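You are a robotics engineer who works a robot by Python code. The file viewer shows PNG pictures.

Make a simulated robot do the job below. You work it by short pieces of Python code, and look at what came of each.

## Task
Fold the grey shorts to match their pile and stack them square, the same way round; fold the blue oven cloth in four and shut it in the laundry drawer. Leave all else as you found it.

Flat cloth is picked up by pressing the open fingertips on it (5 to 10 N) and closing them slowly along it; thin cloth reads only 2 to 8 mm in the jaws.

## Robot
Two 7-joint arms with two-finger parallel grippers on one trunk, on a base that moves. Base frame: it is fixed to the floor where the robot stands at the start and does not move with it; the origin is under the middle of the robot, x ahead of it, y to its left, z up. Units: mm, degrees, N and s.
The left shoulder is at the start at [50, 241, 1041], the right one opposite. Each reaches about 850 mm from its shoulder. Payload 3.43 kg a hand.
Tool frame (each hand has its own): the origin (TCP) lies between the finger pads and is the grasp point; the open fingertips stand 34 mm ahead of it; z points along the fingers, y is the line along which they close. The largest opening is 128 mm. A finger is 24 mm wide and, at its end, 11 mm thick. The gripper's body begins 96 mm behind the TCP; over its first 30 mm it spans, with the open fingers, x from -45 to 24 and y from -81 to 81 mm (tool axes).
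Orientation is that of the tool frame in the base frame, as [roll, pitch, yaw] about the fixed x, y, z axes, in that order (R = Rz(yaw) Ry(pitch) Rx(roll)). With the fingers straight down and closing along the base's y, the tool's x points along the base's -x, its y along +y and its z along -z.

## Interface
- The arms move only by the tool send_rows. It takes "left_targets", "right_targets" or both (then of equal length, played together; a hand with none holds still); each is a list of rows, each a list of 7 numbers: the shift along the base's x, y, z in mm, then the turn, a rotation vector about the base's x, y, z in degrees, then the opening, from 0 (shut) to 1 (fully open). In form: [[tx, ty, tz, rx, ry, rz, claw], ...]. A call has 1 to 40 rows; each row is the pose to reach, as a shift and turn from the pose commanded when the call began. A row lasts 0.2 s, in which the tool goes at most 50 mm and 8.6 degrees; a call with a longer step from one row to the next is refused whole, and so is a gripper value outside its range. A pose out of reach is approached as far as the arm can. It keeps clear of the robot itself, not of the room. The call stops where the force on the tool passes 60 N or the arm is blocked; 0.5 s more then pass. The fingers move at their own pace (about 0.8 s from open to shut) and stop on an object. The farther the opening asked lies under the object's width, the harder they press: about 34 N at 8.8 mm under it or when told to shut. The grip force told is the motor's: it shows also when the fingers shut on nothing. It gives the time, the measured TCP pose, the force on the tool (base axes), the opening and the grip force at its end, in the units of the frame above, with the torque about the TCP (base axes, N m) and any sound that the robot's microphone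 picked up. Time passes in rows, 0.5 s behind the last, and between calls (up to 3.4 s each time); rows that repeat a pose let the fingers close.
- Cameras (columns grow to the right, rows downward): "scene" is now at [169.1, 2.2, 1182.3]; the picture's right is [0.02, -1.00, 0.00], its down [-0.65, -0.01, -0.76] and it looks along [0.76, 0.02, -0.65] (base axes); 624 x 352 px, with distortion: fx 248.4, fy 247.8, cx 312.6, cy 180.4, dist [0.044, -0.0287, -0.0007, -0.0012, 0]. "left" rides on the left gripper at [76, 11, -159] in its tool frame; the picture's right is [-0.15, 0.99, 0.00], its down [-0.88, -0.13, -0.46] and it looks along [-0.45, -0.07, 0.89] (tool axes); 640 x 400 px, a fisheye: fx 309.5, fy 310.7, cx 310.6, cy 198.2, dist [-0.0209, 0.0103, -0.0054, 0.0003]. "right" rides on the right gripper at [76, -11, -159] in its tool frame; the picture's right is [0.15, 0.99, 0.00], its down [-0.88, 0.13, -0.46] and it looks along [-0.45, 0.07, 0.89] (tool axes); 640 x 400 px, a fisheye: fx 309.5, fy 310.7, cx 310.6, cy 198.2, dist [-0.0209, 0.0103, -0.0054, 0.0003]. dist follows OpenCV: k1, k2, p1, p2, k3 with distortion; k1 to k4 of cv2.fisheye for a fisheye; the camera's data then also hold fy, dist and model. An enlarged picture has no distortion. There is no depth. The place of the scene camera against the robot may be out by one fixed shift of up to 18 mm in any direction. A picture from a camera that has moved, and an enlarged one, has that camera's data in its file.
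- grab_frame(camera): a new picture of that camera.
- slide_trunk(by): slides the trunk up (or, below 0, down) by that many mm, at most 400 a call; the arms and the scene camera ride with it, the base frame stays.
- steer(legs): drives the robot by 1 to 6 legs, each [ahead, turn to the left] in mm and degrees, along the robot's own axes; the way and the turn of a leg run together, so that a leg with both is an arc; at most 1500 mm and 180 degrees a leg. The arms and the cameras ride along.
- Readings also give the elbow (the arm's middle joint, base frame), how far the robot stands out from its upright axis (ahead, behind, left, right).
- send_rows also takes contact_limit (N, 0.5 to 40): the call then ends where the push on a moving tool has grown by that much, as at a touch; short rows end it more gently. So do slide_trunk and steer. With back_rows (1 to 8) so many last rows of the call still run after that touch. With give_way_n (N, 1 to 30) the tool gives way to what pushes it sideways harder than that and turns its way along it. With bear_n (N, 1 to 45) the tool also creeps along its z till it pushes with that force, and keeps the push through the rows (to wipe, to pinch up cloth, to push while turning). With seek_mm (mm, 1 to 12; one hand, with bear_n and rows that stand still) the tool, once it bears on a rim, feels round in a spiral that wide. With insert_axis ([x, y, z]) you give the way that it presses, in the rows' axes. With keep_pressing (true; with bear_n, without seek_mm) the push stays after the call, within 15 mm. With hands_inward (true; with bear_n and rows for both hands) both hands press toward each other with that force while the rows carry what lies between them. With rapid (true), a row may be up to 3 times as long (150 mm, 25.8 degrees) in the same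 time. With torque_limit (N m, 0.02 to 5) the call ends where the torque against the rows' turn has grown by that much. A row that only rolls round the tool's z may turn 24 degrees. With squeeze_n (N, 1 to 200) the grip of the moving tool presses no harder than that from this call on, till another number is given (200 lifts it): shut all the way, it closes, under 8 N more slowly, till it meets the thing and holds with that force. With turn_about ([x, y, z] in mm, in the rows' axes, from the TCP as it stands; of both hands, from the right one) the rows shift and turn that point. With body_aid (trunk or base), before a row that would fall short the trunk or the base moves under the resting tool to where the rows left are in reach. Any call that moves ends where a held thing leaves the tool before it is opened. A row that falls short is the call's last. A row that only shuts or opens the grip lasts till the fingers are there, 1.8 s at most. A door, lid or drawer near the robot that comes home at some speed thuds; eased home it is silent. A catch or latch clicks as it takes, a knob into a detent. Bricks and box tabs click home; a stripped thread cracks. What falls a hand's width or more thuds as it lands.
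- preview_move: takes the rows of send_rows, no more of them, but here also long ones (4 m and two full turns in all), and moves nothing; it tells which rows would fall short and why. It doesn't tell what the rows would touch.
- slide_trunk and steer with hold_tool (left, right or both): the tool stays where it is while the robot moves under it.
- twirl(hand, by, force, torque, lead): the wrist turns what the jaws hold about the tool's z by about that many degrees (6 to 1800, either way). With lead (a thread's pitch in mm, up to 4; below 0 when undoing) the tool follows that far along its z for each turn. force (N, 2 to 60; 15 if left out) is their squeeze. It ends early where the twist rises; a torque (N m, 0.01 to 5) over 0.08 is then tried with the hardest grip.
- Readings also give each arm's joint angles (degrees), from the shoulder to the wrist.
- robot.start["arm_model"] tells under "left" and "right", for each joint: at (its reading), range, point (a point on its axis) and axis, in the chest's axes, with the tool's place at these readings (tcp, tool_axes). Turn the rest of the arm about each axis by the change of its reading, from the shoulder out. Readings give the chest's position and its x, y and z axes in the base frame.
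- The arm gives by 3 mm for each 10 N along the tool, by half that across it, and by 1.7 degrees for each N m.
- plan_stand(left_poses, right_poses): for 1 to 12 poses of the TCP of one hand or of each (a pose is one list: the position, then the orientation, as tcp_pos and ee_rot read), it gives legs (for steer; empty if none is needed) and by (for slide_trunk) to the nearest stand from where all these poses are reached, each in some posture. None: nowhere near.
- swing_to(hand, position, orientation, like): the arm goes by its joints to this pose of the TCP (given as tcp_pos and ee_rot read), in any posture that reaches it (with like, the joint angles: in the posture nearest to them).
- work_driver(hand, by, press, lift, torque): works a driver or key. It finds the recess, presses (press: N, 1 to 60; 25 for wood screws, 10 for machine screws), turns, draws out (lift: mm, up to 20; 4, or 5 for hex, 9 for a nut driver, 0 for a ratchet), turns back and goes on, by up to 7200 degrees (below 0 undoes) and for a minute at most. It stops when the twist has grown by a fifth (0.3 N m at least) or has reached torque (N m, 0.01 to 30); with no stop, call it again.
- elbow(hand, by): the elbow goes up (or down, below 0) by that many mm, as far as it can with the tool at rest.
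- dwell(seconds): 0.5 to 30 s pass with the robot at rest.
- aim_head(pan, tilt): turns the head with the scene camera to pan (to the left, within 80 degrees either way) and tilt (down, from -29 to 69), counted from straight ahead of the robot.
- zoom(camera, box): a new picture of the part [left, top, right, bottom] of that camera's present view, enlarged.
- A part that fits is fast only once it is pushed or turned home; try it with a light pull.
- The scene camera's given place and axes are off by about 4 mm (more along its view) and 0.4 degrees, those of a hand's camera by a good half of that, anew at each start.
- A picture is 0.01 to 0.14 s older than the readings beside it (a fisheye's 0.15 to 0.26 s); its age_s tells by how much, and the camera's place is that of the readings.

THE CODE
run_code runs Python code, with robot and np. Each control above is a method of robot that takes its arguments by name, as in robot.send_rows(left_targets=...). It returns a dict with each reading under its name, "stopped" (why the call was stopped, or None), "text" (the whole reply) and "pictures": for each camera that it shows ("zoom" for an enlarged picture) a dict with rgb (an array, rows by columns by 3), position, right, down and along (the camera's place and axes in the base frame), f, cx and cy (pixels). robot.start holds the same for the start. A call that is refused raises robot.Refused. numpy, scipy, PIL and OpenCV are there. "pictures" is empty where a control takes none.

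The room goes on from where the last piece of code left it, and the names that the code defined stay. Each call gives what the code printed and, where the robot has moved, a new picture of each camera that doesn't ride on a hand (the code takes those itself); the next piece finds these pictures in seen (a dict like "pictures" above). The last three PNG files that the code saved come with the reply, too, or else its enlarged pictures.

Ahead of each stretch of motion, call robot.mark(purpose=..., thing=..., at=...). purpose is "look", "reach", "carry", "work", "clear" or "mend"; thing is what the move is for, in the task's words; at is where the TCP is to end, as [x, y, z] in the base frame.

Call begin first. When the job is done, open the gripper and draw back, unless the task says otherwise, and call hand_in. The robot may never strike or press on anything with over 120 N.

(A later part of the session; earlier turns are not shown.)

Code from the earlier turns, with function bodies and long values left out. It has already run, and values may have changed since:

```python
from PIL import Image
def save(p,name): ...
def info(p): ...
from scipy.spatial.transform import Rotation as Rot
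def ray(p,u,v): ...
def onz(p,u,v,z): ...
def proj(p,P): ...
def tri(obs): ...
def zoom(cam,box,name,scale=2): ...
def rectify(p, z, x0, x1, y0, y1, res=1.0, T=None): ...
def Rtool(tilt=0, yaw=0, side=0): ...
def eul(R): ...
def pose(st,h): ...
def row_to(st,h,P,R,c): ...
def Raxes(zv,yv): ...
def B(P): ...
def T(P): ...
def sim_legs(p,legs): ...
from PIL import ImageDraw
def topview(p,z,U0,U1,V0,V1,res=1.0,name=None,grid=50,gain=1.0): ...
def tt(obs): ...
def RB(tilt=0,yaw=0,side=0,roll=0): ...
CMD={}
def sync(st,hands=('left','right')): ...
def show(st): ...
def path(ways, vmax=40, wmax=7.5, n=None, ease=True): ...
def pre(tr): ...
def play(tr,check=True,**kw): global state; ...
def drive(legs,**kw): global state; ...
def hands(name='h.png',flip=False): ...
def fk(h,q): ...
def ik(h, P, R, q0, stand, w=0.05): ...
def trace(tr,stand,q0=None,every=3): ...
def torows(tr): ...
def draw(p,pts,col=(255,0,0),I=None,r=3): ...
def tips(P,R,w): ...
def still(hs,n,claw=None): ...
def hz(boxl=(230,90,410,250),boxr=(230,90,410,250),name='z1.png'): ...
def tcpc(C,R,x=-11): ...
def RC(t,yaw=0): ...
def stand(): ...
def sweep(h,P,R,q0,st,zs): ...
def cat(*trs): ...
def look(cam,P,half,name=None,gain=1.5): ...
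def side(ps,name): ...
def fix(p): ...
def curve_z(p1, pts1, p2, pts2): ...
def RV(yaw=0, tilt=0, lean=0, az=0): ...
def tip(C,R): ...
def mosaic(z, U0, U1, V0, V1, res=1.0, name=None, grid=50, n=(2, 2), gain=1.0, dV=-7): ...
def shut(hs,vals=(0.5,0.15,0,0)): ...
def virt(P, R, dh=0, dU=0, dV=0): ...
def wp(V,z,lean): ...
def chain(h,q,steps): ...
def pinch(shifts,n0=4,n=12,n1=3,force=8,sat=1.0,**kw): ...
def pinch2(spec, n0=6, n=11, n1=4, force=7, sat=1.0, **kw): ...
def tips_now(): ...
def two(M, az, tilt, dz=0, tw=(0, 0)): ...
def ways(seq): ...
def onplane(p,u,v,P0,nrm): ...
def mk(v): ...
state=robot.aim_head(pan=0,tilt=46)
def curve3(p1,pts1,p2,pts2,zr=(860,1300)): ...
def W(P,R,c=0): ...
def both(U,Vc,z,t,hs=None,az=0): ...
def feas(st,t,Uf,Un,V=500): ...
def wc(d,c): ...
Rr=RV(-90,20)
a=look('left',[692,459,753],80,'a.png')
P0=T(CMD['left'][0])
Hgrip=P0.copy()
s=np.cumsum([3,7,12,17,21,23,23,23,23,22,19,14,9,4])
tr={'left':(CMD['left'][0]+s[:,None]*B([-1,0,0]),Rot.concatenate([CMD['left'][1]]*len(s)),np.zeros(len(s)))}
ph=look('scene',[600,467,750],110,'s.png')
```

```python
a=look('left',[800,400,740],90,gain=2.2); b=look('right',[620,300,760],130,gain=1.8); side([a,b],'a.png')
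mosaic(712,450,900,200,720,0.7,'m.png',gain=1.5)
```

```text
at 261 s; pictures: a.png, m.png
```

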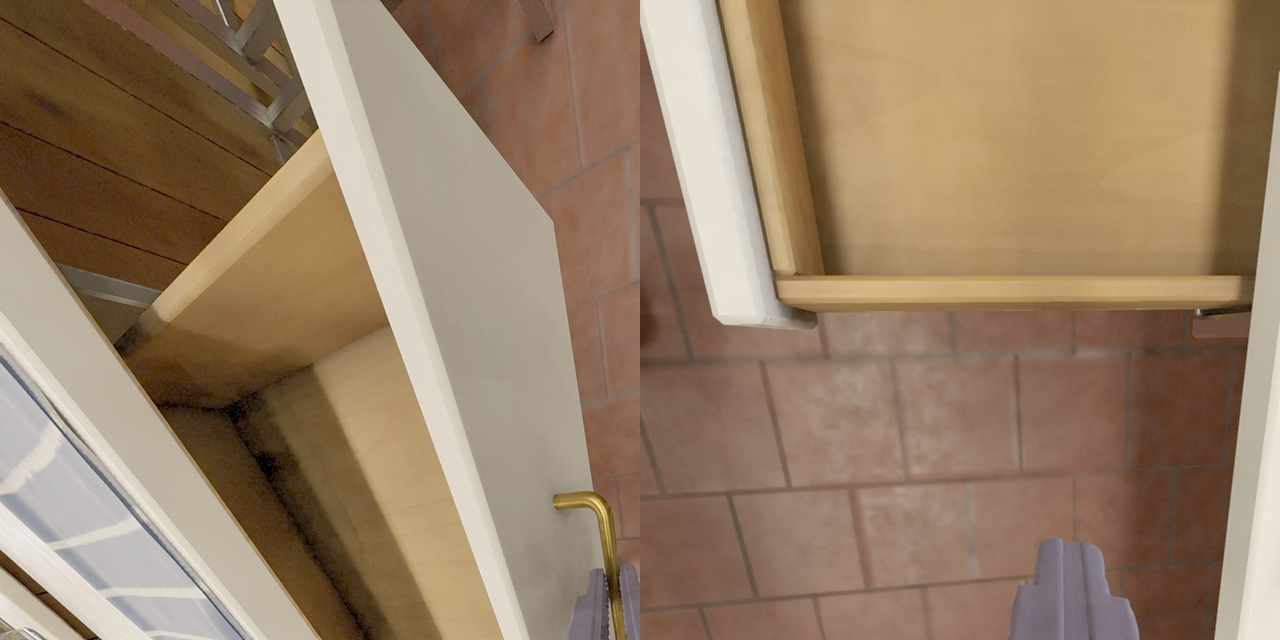

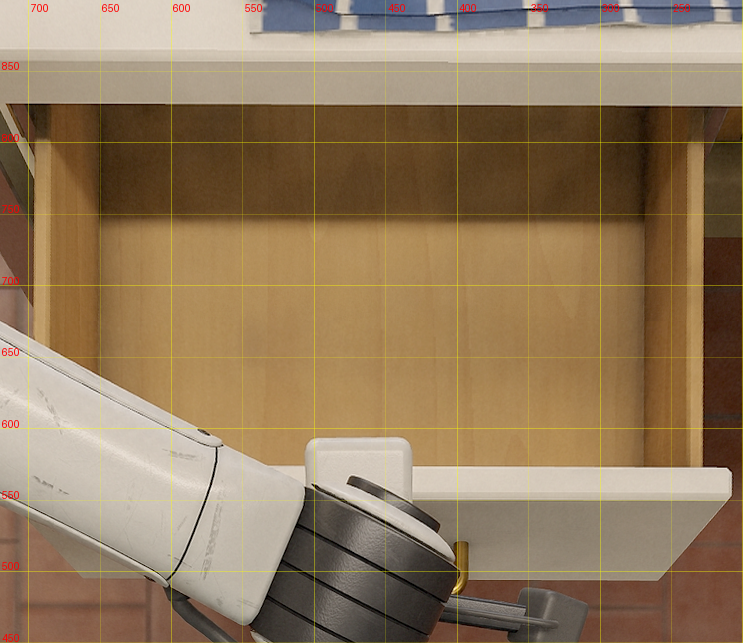

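```python
def onV(p,u,v,V):
    o,d=ray(p,u,v); o=T(o); d=T(d); return o+d*(V-o[1])/d[1]
def onU(p,u,v,U):
    o,d=ray(p,u,v); o=T(o); d=T(d); return o+d*(U-o[0])/d[0]
q=fix(ph)
for z in (700,706,712,718,724,730):
    print(z,'left cam back corner',T(onz(a,228,410,z)).round(),'edge',T(onz(a,388,326,z)).round(),'head R',T(onz(q,526,224,z)).round(),T(onz(q,495,75,z)).round(),'head L',T(onz(q,134,75,z)).round())
for z in (795,805,815):
    print(z,'wall top inner: rightcam',T(onz(b,300,277,z)).round(),'head',T(onz(q,557,224,z)).round(),'left',T(onz(a,334,168,z)).round(),'inner front wall',T(onz(b,120,100,z)).round())
print(T(a['position']),T(b['position']))
```

```text
700 left cam back corner [934. 269. 700.] edge [647. 268. 700.] head R [581. 265. 700.] [755. 264. 700.] head L [756. 654. 700.]
706 left cam back corner [919. 272. 706.] edge [640. 271. 706.] head R [578. 267. 706.] [750. 266. 706.] head L [751. 652. 706.]
712 left cam back corner [905. 275. 712.] edge [633. 274. 712.] head R [575. 269. 712.] [745. 268. 712.] head L [746. 650. 712.]
718 left cam back corner [890. 278. 718.] edge [626. 278. 718.] head R [572. 271. 718.] [740. 270. 718.] head L [741. 648. 718.]
724 left cam back corner [876. 282. 724.] edge [620. 281. 724.] head R [569. 273. 724.] [736. 272. 724.] head L [736. 646. 724.]
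730 left cam back corner [861. 285. 730.] edge [613. 284. 730.] head R [566. 275. 730.] [731. 273. 730.] head L [731. 644. 730.]
795 wall top inner: rightcam [596. 269. 795.] head [532. 271. 795.] left [538. 276. 795.] inner front wall [537. 325. 795.]
805 wall top inner: rightcam [596. 268. 805.] head [527. 275. 805.] left [527. 285. 805.] inner front wall [539. 322. 805.]
815 wall top inner: rightcam [595. 267. 815.] head [522. 278. 815.] left [516. 294. 815.] inner front wall [541. 320. 815.]
[401.9 384.2 918.3] [ 588.7  246.  1090.7]
at 261 s; pictures: none, as the robot has not moved
```

```python
s=np.array([5,15,30,45,60,73,81,85.])
tr={'left':(CMD['left'][0]+s[:,None]*B([-1,0.012,0]),Rot.concatenate([CMD['left'][1]]*len(s)),np.zeros(len(s)))}
pre(tr)
play(tr,give_way_n=8,contact_limit=12)
print(tips_now(), T(CMD['left'][0])-Hgrip)
L,R=hands()
```

```text
8 rows: every row is in reach
t 264.9 stopped None | robot [114.5 459.4] -0.2 chest z 1162.5
  left [382.8 461.5 772.4] z [0.35, -0.0, -0.94] y [-0.94, -0.0, -0.35] F [4.  1.4 2.2] w 9.8 g 33.8 q [76, 3, -118, 123, -134, 87, 40]
  right [617.2 169.  933.3] z [0.2, 0.0, -0.98] y [0.97, -0.17, 0.19] F [-1.2  0.6 -0.7] w 0.0 g 26.7 q [98, 56, -100, 102, -94, 77, -33]
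   left joints allow a turn about the tool's z of : [30.0, -170.0]
{'left': array([394.7, 461.5, 740.6]), 'right': array([623.9, 169.1, 900. ])} [-304.5    2.1    0.1]
at 265 s; pictures: scene, h.png
```

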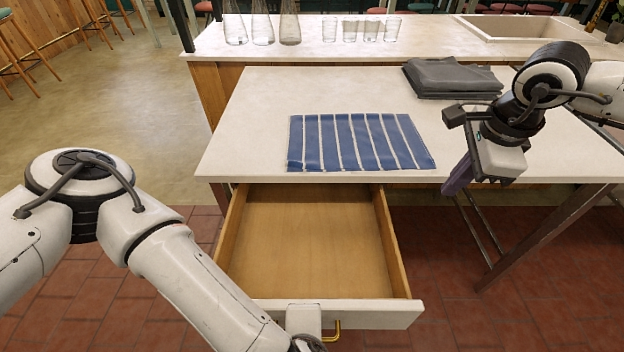

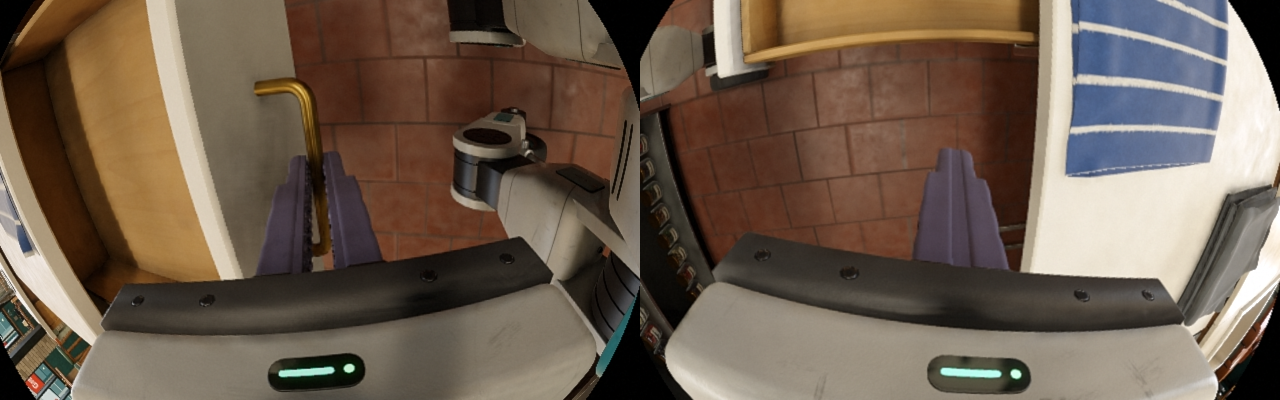

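```python
a=robot.zoom(camera='left',box=[400,0,639,380])['pictures']['zoom']
im=(255*(a['rgb']/255.)**(1/1.6)).astype(np.uint8); I=Image.fromarray(im); d=ImageDraw.Draw(I)
s0=stand()
for x,col in ((50,'yellow'),(100,'cyan')):
    for z in (600,700,760,820):
        pts=proj(a,B([[s0[0]+x,v,z] for v in np.linspace(330,640,12)]))
        d.line([tuple(p_) for p_ in pts],fill=col); d.text(tuple(pts[3]),f'{x},{z}',fill=col)
I=I.resize((I.width*2,I.height*2)); I.save('a.png'); print(T(a['position']),a['rgb'].shape)
print(state['stands out'])
```

```text
[317.2 384.7 918.3] (640, 640, 3)
[560.0, 280.0, 320.0, 550.0]
at 265 s; pictures: a.png
```

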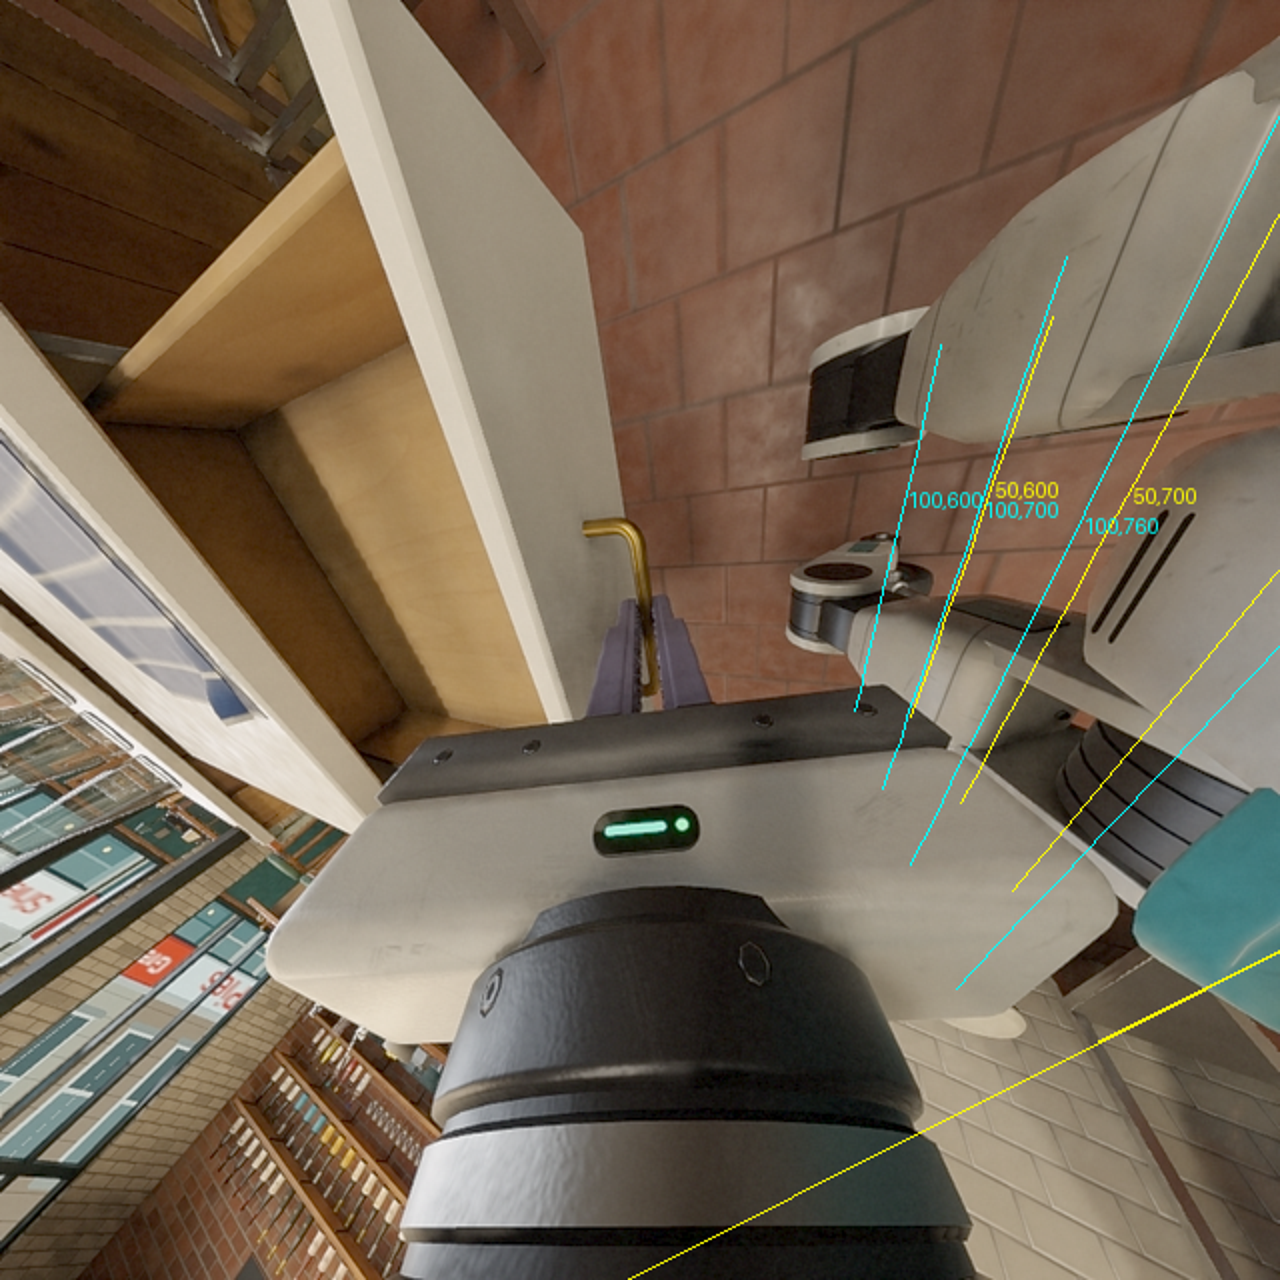

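```python
mosaic(854,690,1050,90,570,0.5,'m.png',gain=1.3)
p=look('scene',[760,490,856],52,'s.png')
```

```text
at 265 s; pictures: m.png, s.png
```

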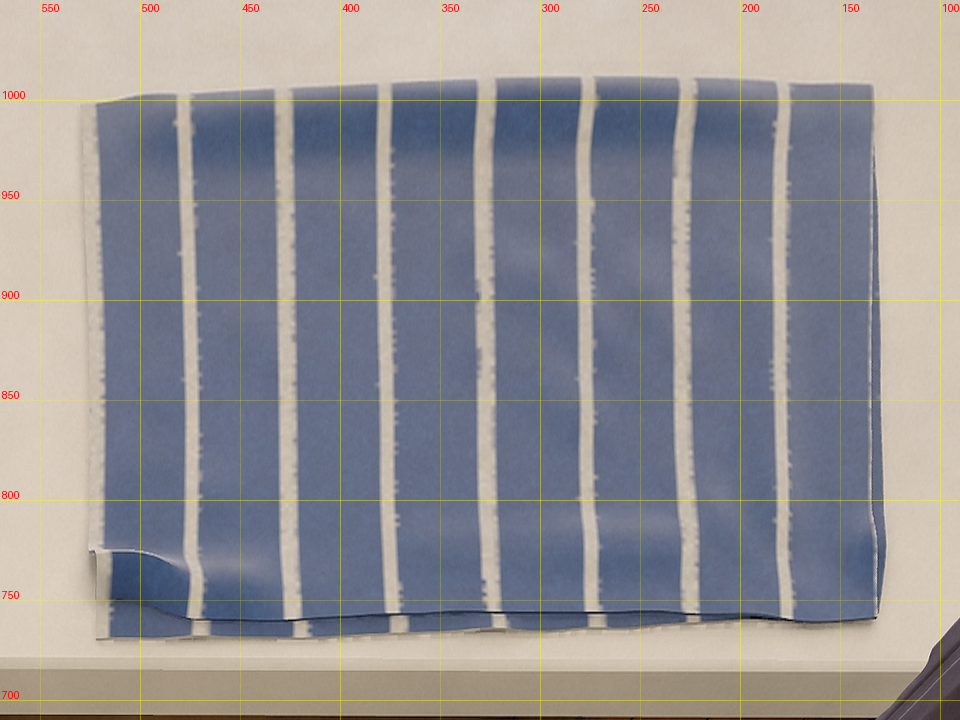

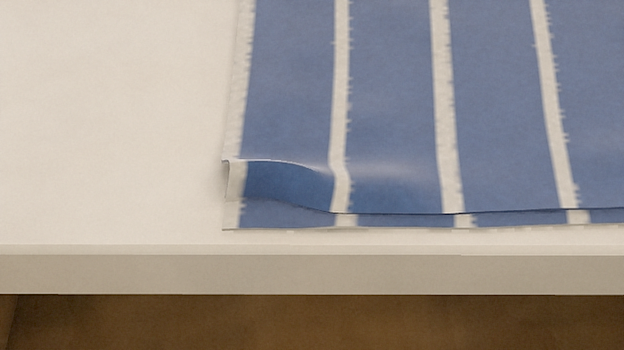

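```python
s0=stand(); new=sim_legs(s0[:3],[(156,-10)]); print(new)
for dl,dh in ((156,-10),(158,-11)):
  new=sim_legs(s0[:3],[(dl,dh)])
  for tl,tr_ in ((4,8),(6,10),(8,12),(10,14)):
    RL=RV(-180,tl); RR=RV(0,tr_); st=tuple(new)+(1162,)
    a=ik('left',tip([975,503,855],RL),RL,[86,20,-90,35,-98,73,-140],st); b=ik('right',tip([775,498,855],RR),RR,[83,-15,-88,50,-110,80,55],st)
    print(new.round(),tl,tr_,a[0].round(),round(a[1],1),b[0].round(),round(b[1],1))
# hand-to-hand clearance, tested in free air in front of me
for sp,dt in ((230,0),(215,0),(200,0),(200,4),(200,8),(185,8),(185,12)):
    w={'left':[W([480,460,900],RV(-90,20),0),W([620,460+sp/2,950],RV(-90,10,-dt/2),0)],'right':[W([620,170,920],RV(90,10),0),W([620,460-sp/2,950],RV(90,10,dt/2),0)]}
    print(sp,dt,end=' '); pre(path(w,vmax=45))
```

```text
[269.6 445.3 -10.2]
[270. 445. -10.] 4 8 [  86.   -2.  -87.    8.  -95.   82. -160.] 4.2 [  82.  -14.  -87.   59. -106.   87.   63.] 0.0
[270. 445. -10.] 6 10 [  86.    1.  -88.   14.  -95.   81. -156.] 0.3 [  82.  -13.  -88.   62. -108.   86.   65.] 0.0
[270. 445. -10.] 8 12 [  86.    7.  -90.   28.  -96.   80. -149.] 0.0 [  82.  -12.  -88.   65. -109.   85.   67.] 0.0
[270. 445. -10.] 10 14 [  86.   11.  -91.   36.  -97.   78. -144.] 0.0 [  82.  -11.  -89.   68. -111.   85.   70.] 0.0
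[271. 444. -11.] 4 8 [  86.    0.  -88.   10.  -95.   83. -159.] 1.1 [  82.  -16.  -87.   57. -106.   87.   62.] 0.0
[271. 444. -11.] 6 10 [  86.    7.  -89.   25.  -95.   81. -151.] 0.1 [  82.  -15.  -88.   61. -108.   86.   64.] 0.0
[271. 444. -11.] 8 12 [  86.   11.  -90.   34.  -96.   80. -146.] 0.0 [  82.  -14.  -88.   64. -109.   85.   67.] 0.0
[271. 444. -11.] 10 14 [  86.   14.  -91.   40.  -97.   78. -142.] 0.0 [  82.  -13.  -89.   67. -111.   84.   69.] 0.0
230 0 11 rows: every row is in reach
215 0 12 rows: every row is in reach
200 0 12 rows: every row is in reach
200 4 12 rows: every row is in reach
200 8 12 rows: every row is in reach
185 8 12 rows: every row is in reach
185 12 12 rows: every row is in reach
at 265 s; pictures: scene
```

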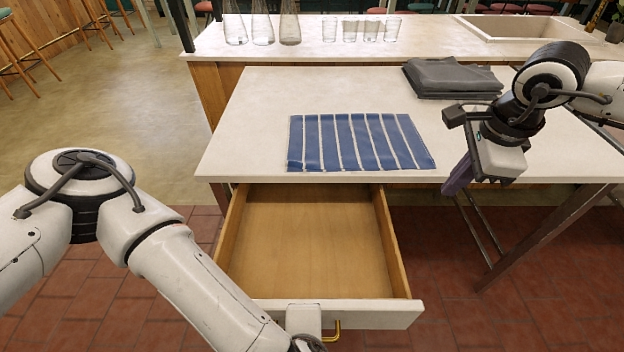

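```python
for sp,dt in ((185,0),(170,0),(150,0),(120,0)):
    w={'left':[W([480,460,900],RV(-90,20),0),W([620,460+sp/2,950],RV(-90,10,-dt/2),0)],'right':[W([620,170,920],RV(90,10),0),W([620,460-sp/2,950],RV(90,10,dt/2),0)]}
    print(sp,dt,end=' '); pre(path(w,vmax=45))
pr,Rr_=pose(state,'right')
p=look('scene',T(pr+Rr_.apply([60,-11,-165])),52); q=fix(p)
I=Image.fromarray(p['im']).resize((1248,700)); d=ImageDraw.Draw(I)
for x in (76,90,100,110,120):
    pts=proj(q,pr+Rr_.apply([[x,-11,z] for z in (-140,-160,-180,-200,-220)]))*2
    d.line([tuple(k) for k in pts],fill='yellow'); d.text(tuple(pts[0]),str(x),fill='red')
    for k in pts: d.ellipse([k[0]-2,k[1]-2,k[0]+2,k[1]+2],fill='red')
I.save('a.png')
```

```text
185 0 12 rows: every row is in reach
170 0 13 rows: every row is in reach
150 0 13 rows: every row is in reach
120 0 14 rows: right hand would fall short: row 14 (row 14: the arm would meet the other arm; short by 5.0 mm and 0.0 degrees; another posture of the arm reaches the last pose; with body_aid the robot looks for a place from which the rows are in reach)
at 265 s; pictures: scene, a.png
```

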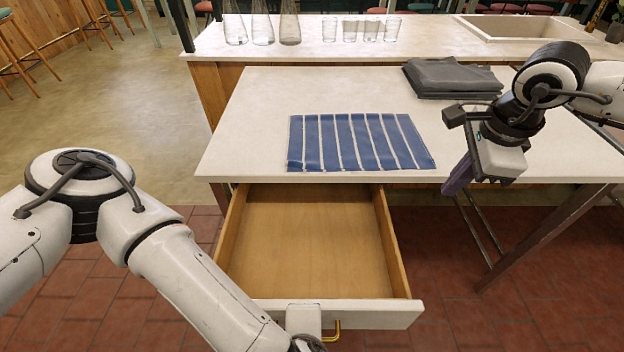

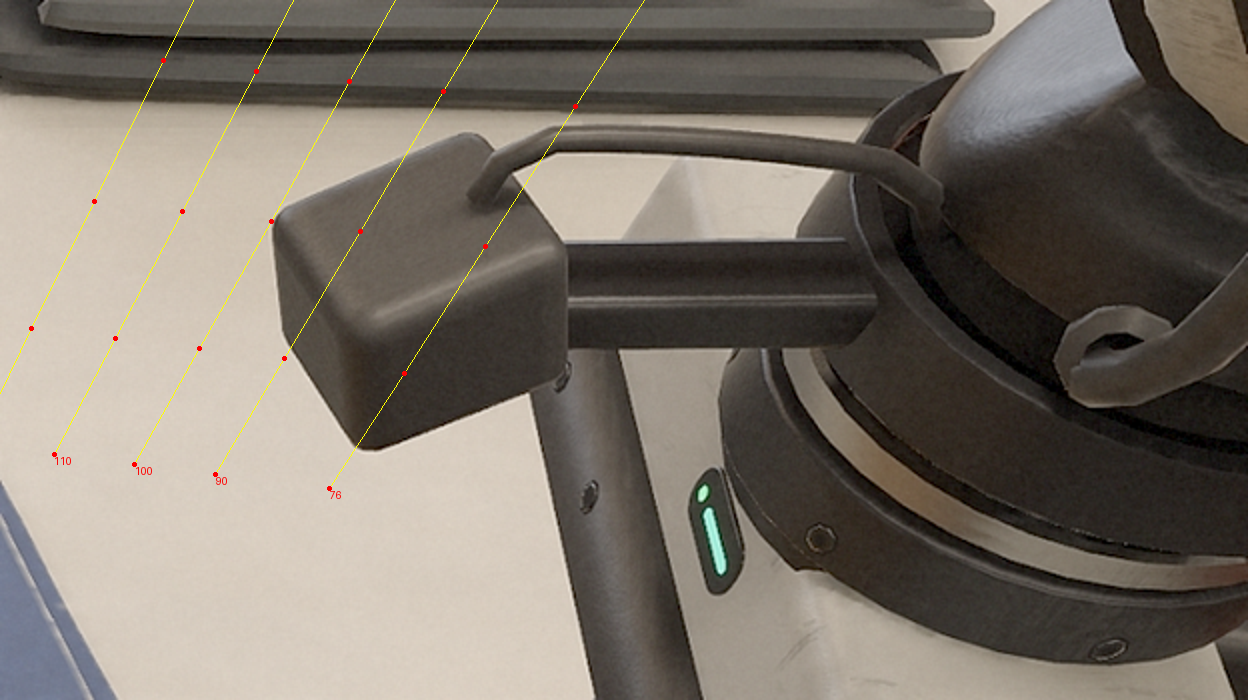

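```python
from scipy.spatial import cKDTree
def boxpts(x,y,z,s=8):
    g=[np.linspace(a,b,max(2,int((b-a)/s)+1)) for a,b in (x,y,z)]
    return np.stack(np.meshgrid(*g),-1).reshape(-1,3)
def handpts(h,w=0):
    sy=11 if h=='left' else -11
    return np.vstack([boxpts((-12,12),(-11-w/2,11+w/2),(14,34)),boxpts((-15,15),(-24-w/2,24+w/2),(-60,14)),boxpts((-20,20),(-35-w/2,35+w/2),(-96,-60)),boxpts((-45,26),(-81,81),(-165,-96)),boxpts((-48,48),(-48,48),(-290,-165)),boxpts((48,100),(sy-18,sy+18),(-192,-150))])
def clear(tr):
    out=[]
    n=len(list(tr.values())[0][0])
    for i in range(n):
        S={}
        for h in ('left','right'):
            P,R_,C=(tr[h][0][i],tr[h][1][i],tr[h][2][i]) if h in tr else CMD[h]
            S[h]=P+R_.apply(handpts(h,C*128))
        out.append(cKDTree(S['left']).query(S['right'])[0].min())
    return np.round(out).astype(int)
sync(state,['left']); CMD['left'][2]=0.0
s0=stand(); LEG=(158,-11); new=sim_legs(s0[:3],[LEG])
def pv(P,R_,c): 
    p_,r_=virt(tip(P,R_),R_,LEG[1],new[0]-s0[0],new[1]-s0[1]); return (p_,r_,c)
AZ=1.5
RLp=RV(-180,7,-2.5,AZ); RRp=RV(0,14,-2.5,AZ)
eL=pv([972,506,915],RLp,0.41); eR=pv([775,501,915],RRp,0.41); print(eL[0],eR[0])
R20=CMD['left'][1]; Rc=CMD['right'][1]
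CMD['left'][2]=0.17
w={'left':[W([390,461,770],R20,0.17),W([393,470,852],RV(-92,19),0.2),W([560,570,920],RV(-120,14),0.3),W([730,640,925],RV(-155,9),0.4),eL,eL],
   'right':[W([624,169,900],Rc,0),W([620,185,905],RV(76,12),0.05),W([570,290,920],RV(55,13),0.2),W([545,450,925],RV(30,14),0.35),W([575,570,920],RV(15,14),0.41),eR]}
trA=path(w,vmax=44,wmax=8); print(clear(trA)); pre(trA)
CMD['left'][2]=0.0
```

```text
[785.9 654.7 948.7] [589.5 611.3 948. ]
[257 249 236 224 203 175 149 130 118 107  95  83  78  77  73  66  49  30
  19]
19 rows: every row is in reach
at 265 s; pictures: scene
```

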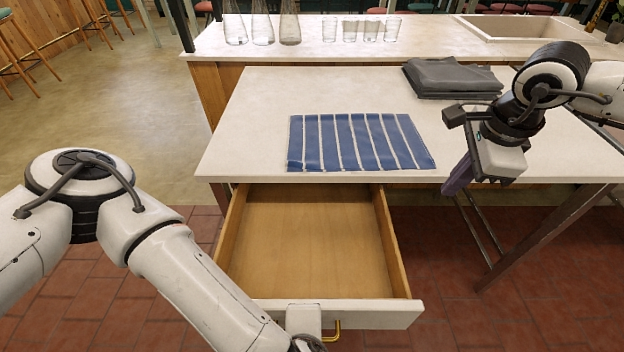

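```python
robot.mark(purpose='reach',thing='blue oven cloth, left edge',at=B(tip([972,506,856],RLp)).tolist())
t0={'left':(CMD['left'][0][None],Rot.concatenate([CMD['left'][1]]),np.array([0.17])),'right':(CMD['right'][0][None],Rot.concatenate([CMD['right'][1]]),np.array([0.0]))}
play(cat(t0,trA))
print(tips_now())
L,R=hands()
```

```text
t 270.2 stopped None | robot [114.5 459.4] -0.2 chest z 1163.0
  left [784.9 653.5 947.7] z [0.13, -0.01, -0.99] y [-0.22, 0.98, -0.03] F [-1.9  1.3 -1. ] w 50.8 g 0.0 q [92, 12, -92, 33, -89, 84, -145]
  right [590.5 611.5 948. ] z [0.25, 0.01, -0.97] y [0.21, -0.98, 0.05] F [-0.3 -2.3 -1.1] w 52.0 g 0.0 q [95, -15, -94, 62, -96, 84, 66]
   left joints allow a turn about the tool's z of : [20.0, -310.0]
   right joints allow a turn about the tool's z of : [100.0, -230.0]
{'left': array([789.2, 653.3, 914. ]), 'right': array([598.9, 611.8, 915. ])}
at 270 s; pictures: scene, h.png
```

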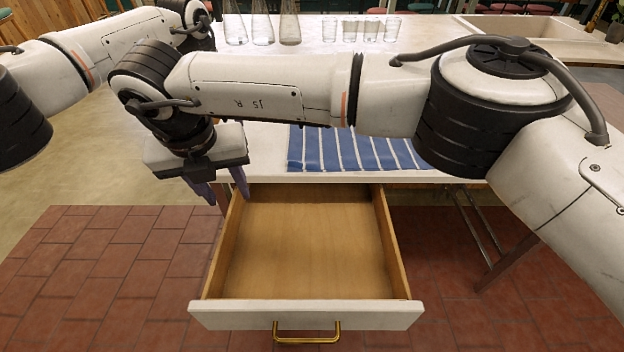

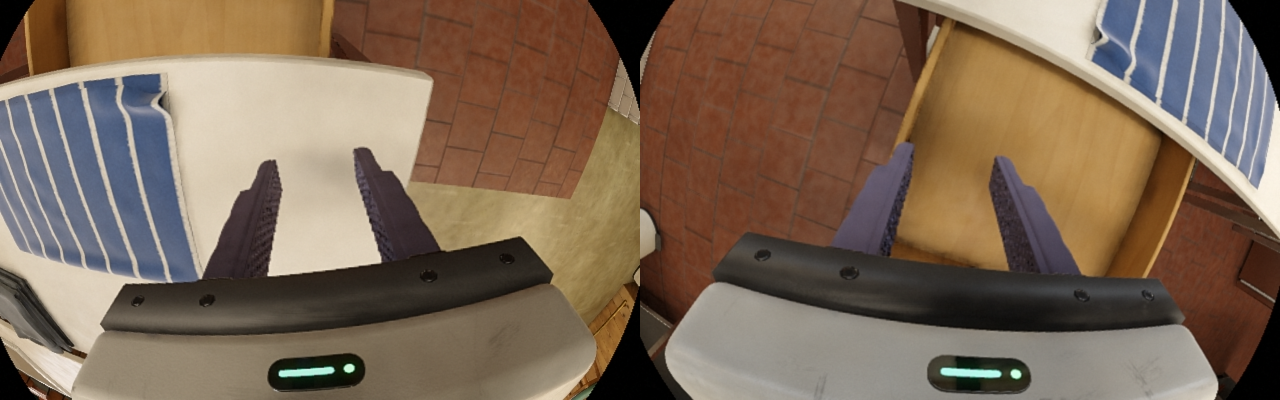

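```python
e1=look('left',[790,520,855],60); e2=look('right',[780,510,855],50); side([e1,e2],'a.png')
Lside,Rside=L,R
drive([LEG],contact_limit=None) if False else drive([LEG])
CMD['left'][2]=CMD['right'][2]=0.41
print(tips_now())
L,R=hands()
```

```text
t 271.9 stopped None | robot [265.6 446.4] -11.2 chest z 1163.0
  left [964.  502.7 947.6] z [0.12, -0.03, -0.99] y [-0.02, 1.0, -0.03] F [-0.7  2.2 -0.5] w 50.8 g 0.1 q [92, 12, -92, 33, -89, 84, -145]
  right [765.  499.7 947.4] z [0.24, -0.04, -0.97] y [0.02, -1.0, 0.05] F [-0.1 -1.5 -1.2] w 52.0 g 0.1 q [95, -16, -94, 62, -96, 84, 66]
{'left': array([968.1, 501.6, 913.9]), 'right': array([773.3, 498.3, 914.4])}
at 272 s; pictures: scene, a.png, h.png
```

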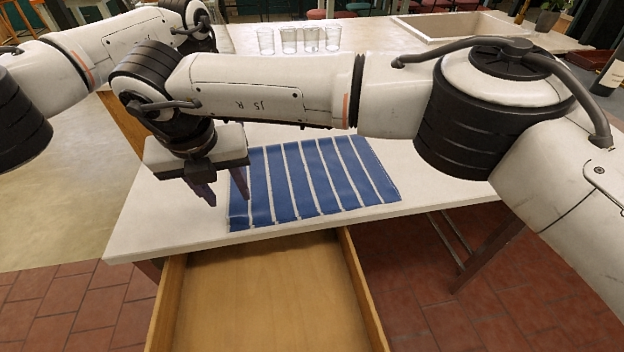

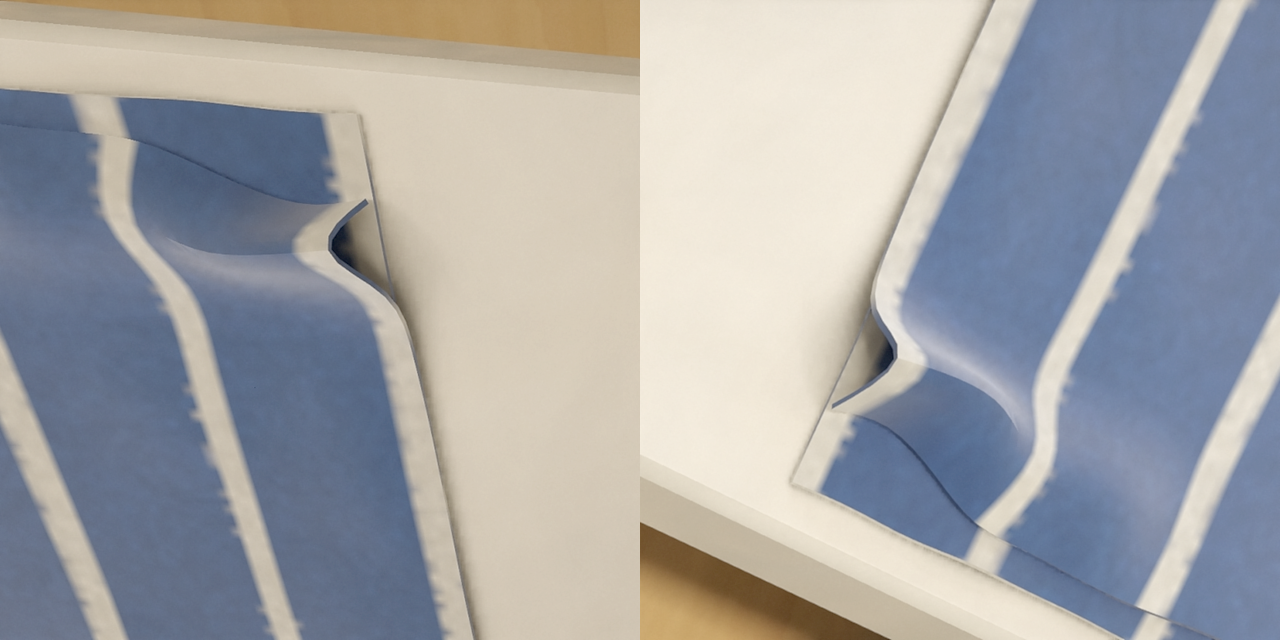

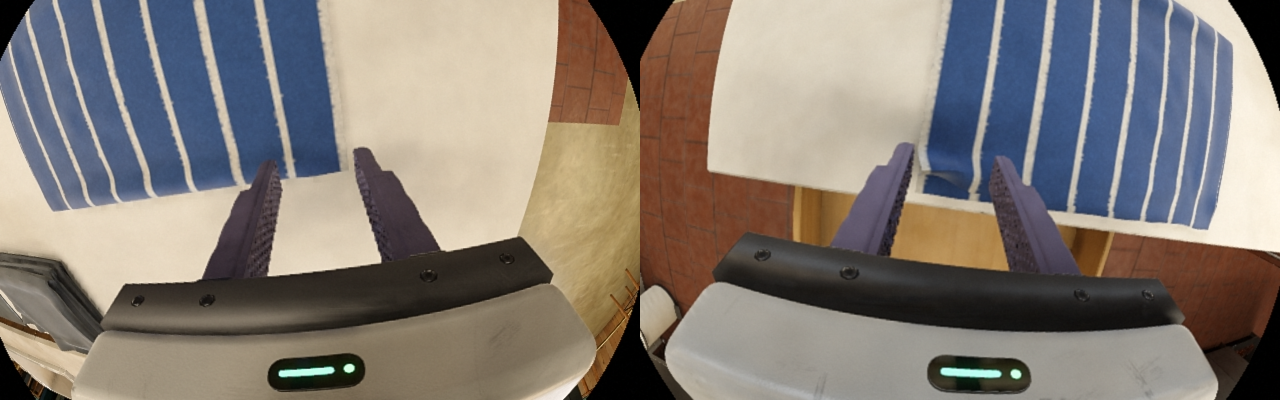

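```python
print(tt([(e1,330,245),(e2,257,355)]),tt([(e1,367,201),(e2,193,406)]),tt([(e1,360,114),(e2,152,484)]),tt([(e1,405,315),(e2,234,285)]))
a=look('left',[960,510,853],90); b=look('right',[810,505,853],90)
Ia=topview(a,853,900,1020,450,570,0.25,grid=10); Ib=topview(b,853,730,850,450,570,0.25,grid=10)
Image.fromarray(np.hstack([np.array(Ia),np.array(Ib)])).save('a.png')
```

```text
(array([757.8, 525. , 879.2]), array([3.5, 3.5])) (array([753.8, 524.9, 860.9]), array([3.2, 3.2])) (array([738.2, 524.4, 855.8]), array([3.5, 3.5])) (array([775.9, 529.6, 864.9]), array([3.5, 3.5]))
at 272 s; pictures: a.png
```

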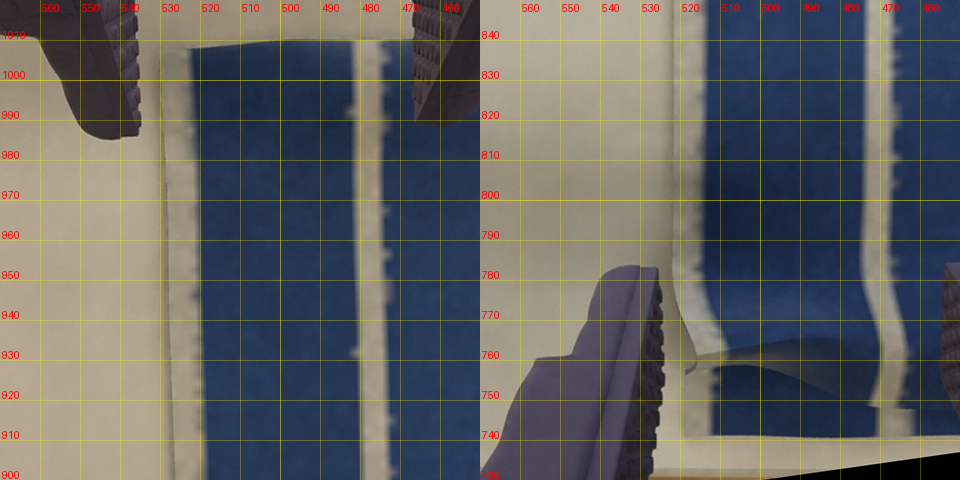

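```python
RLp=RV(-180,8,-2.5,1); RRp=RV(0,15,-2.5,0.5)
tr=path({'left':[W([980,504,880],RLp,0.41),W([984,504,858],RLp,0.41)],'right':[W([789,502,880],RRp,0.41),W([795,502,860],RRp,0.41)]},vmax=20)
print(clear(tr)); pre(tr)
st=stand(); print(ik('left',tip([984,504,853],RLp),RLp,state['left_joint angles'],st), ik('left',tip([984,478,853],RLp),RLp,state['left_joint angles'],st))
```

```text
[16 15 13 12 11 10]
6 rows: right hand would fall short: row 4, 5, 6 (row 4: the arm would meet the robot's body; short by 10.0 mm and 0.0 degrees; no clear posture reaches the last pose from here; it does with the base 100.0 mm ahead and 0.0 to the left; it does with the tool turned by [14.0, -3.0, 4.0] degrees about the base axes; with body_aid the robot looks for a place from which the rows are in reach)
(array([  86.3,    6.4,  -92.3,   20.9,  -90.2,   77.4, -152.8]), np.float64(0.07916222046543035), np.float64(0.018726318382402782)) (array([  86.1,   -2. ,  -91.9,    8.8,  -89.7,   77.1, -156.7]), np.float64(1.6373919244986643), np.float64(0.40975315776929583))
at 272 s; pictures: scene
```

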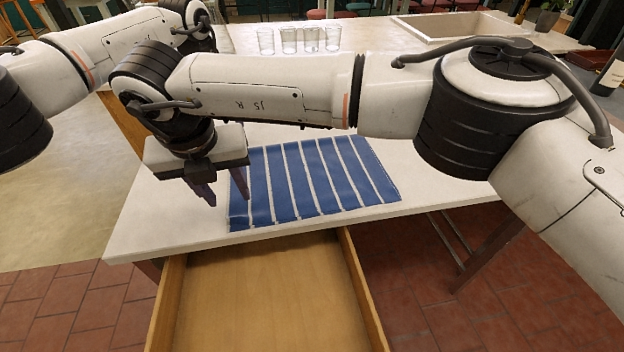

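```python
def tst(dz,tl,tr_,Ul,Ur,dh=0,dU=0):
    RLp=RV(-180,tl,-2.5,1); RRp=RV(0,tr_,-2.5,0.5)
    def w(P,R_,c):
        p_,r_=virt(tip(np.array(P)+[0,0,-dz],R_),R_,dh,dU,0); return (p_,r_,c)
    tr=path({'left':[w([Ul,504,858],RLp,0.41),w([Ul,504,851],RLp,0.41),w([Ul,478,851],RLp,0)],'right':[w([Ur,502,860],RRp,0.41),w([Ur,502,852],RRp,0.41),w([Ur,476,852],RRp,0)]},vmax=10)
    print(dz,tl,tr_,Ul,Ur,dh,dU,clear(tr)[-1],robot.preview_move(**torows(tr))['text'][:170])
for dz in (-30,-45,-55):
    tst(dz,10,17,982,795)
tst(-55,9,16,980,794); tst(-55,8,15,978,792)
tst(0,12,19,982,795); tst(0,10,17,982,795,2,10)
```

```text
-30 10 17 982 795 0 0 7 every row is in reach
-45 10 17 982 795 0 0 7 every row is in reach
-55 10 17 982 795 0 0 7 every row is in reach
-55 9 16 980 794 0 0 7 every row is in reach
-55 8 15 978 792 0 0 8 right hand would fall short: row 3, 4 (row 3: the arm would meet the robot's body; short by 4.0 mm and 0.0 degrees; another posture of the arm reaches the last pose; with
0 12 19 982 795 0 0 10 every row is in reach
0 10 17 982 795 2 10 7 every row is in reach
at 272 s; pictures: scene
```

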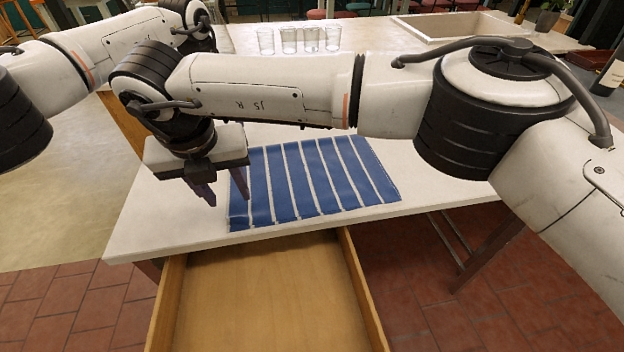

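```python
tst(0,10,17,982,795); tst(0,10,18,982,795); tst(0,10,18,982,792); tst(0,9,18,980,796); tst(0,10,19,982,797)
```

```text
0 10 17 982 795 0 0 7 every row is in reach
0 10 18 982 795 0 0 11 every row is in reach
0 10 18 982 792 0 0 14 every row is in reach
0 9 18 980 796 0 0 11 every row is in reach
0 10 19 982 797 0 0 13 every row is in reach
at 272 s; pictures: scene
```

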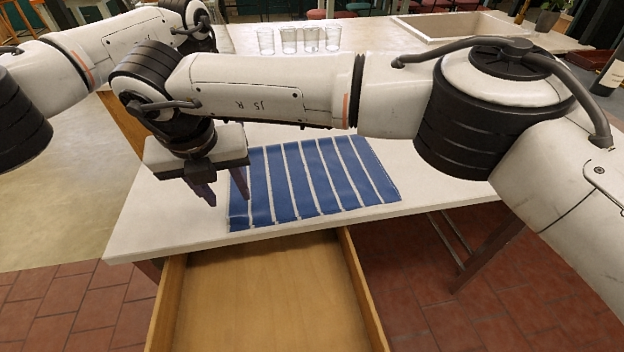

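```python
RLp=RV(-180,10,-2.5,1); RRp=RV(0,18,-2.5,0.5)
tr=path({'left':[W([978,504,880],RLp,0.41),W([982,504,858],RLp,0.41)],'right':[W([788,502,882],RRp,0.41),W([795,502,860],RRp,0.41)]},vmax=20)
print(clear(tr)); play(tr); print(tips_now())
a=look('left',[975,505,853],85); b=look('right',[800,503,853],85); side([a,b],'a.png')
```

```text
[17 15 14 12 11]
t 274.0 stopped None | robot [266.7 443.7] -11.6 chest z 1163.0
  left [974.8 506.2 891.5] z [0.17, -0.04, -0.98] y [-0.02, 1.0, -0.05] F [-0.9  1.   0.4] w 50.8 g 0.1 q [87, 14, -93, 35, -92, 75, -145]
  right [783.  503.5 891.7] z [0.31, -0.04, -0.95] y [0.01, -1.0, 0.04] F [-0.1 -1.5 -1.7] w 52.0 g 0.0 q [89, -17, -99, 60, -102, 76, 68]
   left joints allow a turn about the tool's z of : [20.0, -310.0]
   right joints allow a turn about the tool's z of : [100.0, -60.0]
{'left': array([980.7, 504.7, 858. ]), 'right': array([793.4, 502.2, 859.4])}
at 274 s; pictures: scene, a.png
```

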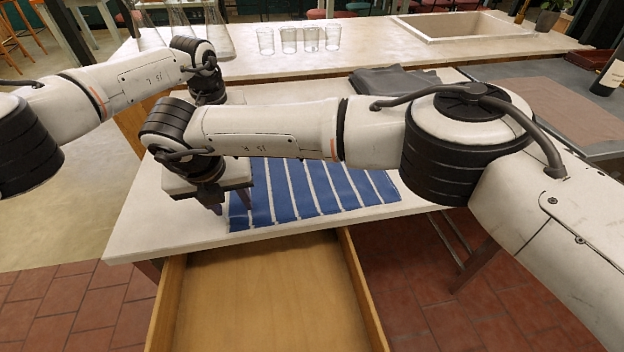

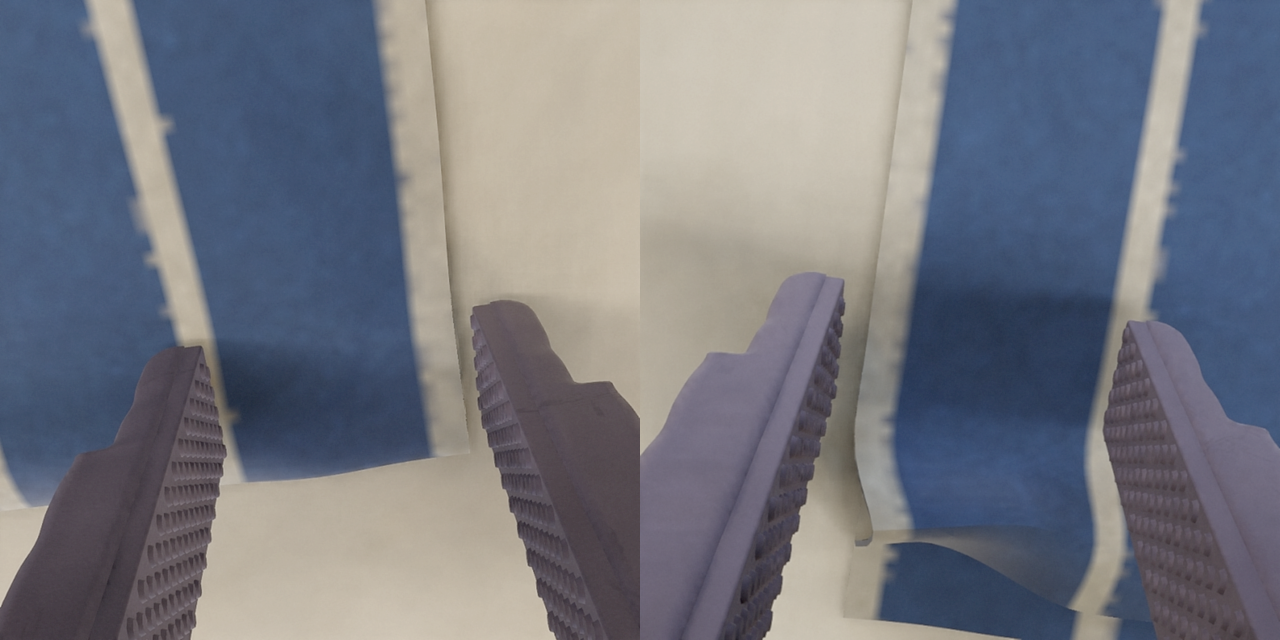

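```python
robot.mark(purpose='work',thing='blue oven cloth',at=B([880,478,888]).tolist())
pinch2({'left':([0.4,-25,0],None),'right':([0.2,-25,0],None)},n0=5,n=11,n1=4,force=7)
print(tips_now())
a=look('left',[975,490,860],100); b=look('right',[800,490,860],100); side([a,b],'a.png')
p=look('scene',[800,470,860],52,'s.png')
```

```text
t 278.4 stopped None | robot [266.7 443.7] -11.6 chest z 1163.0
  left [977.1 481.3 887. ] z [0.18, -0.04, -0.98] y [-0.02, 1.0, -0.04] F [-0.5  2.5  6.8] w 7.0 g 7.3 q [86, 7, -93, 27, -92, 75, -146]
  right [786.1 480.2 887.6] z [0.32, -0.03, -0.95] y [0.01, -1.0, 0.04] F [-0.5  0.8  6.9] w 6.8 g 6.3 q [89, -13, -100, 65, -103, 75, 69]
   left_mean force : [-0.21, 2.54, 6.42]
   right_mean force : [-0.29, 0.87, 6.95]
   left joints allow a turn about the tool's z of : [20.0, -320.0]
   right joints allow a turn about the tool's z of : [110.0, -240.0]
{'left': array([983.4, 480. , 853.6]), 'right': array([796.8, 479.2, 855.4])}
at 278 s; pictures: scene, a.png, s.png
```

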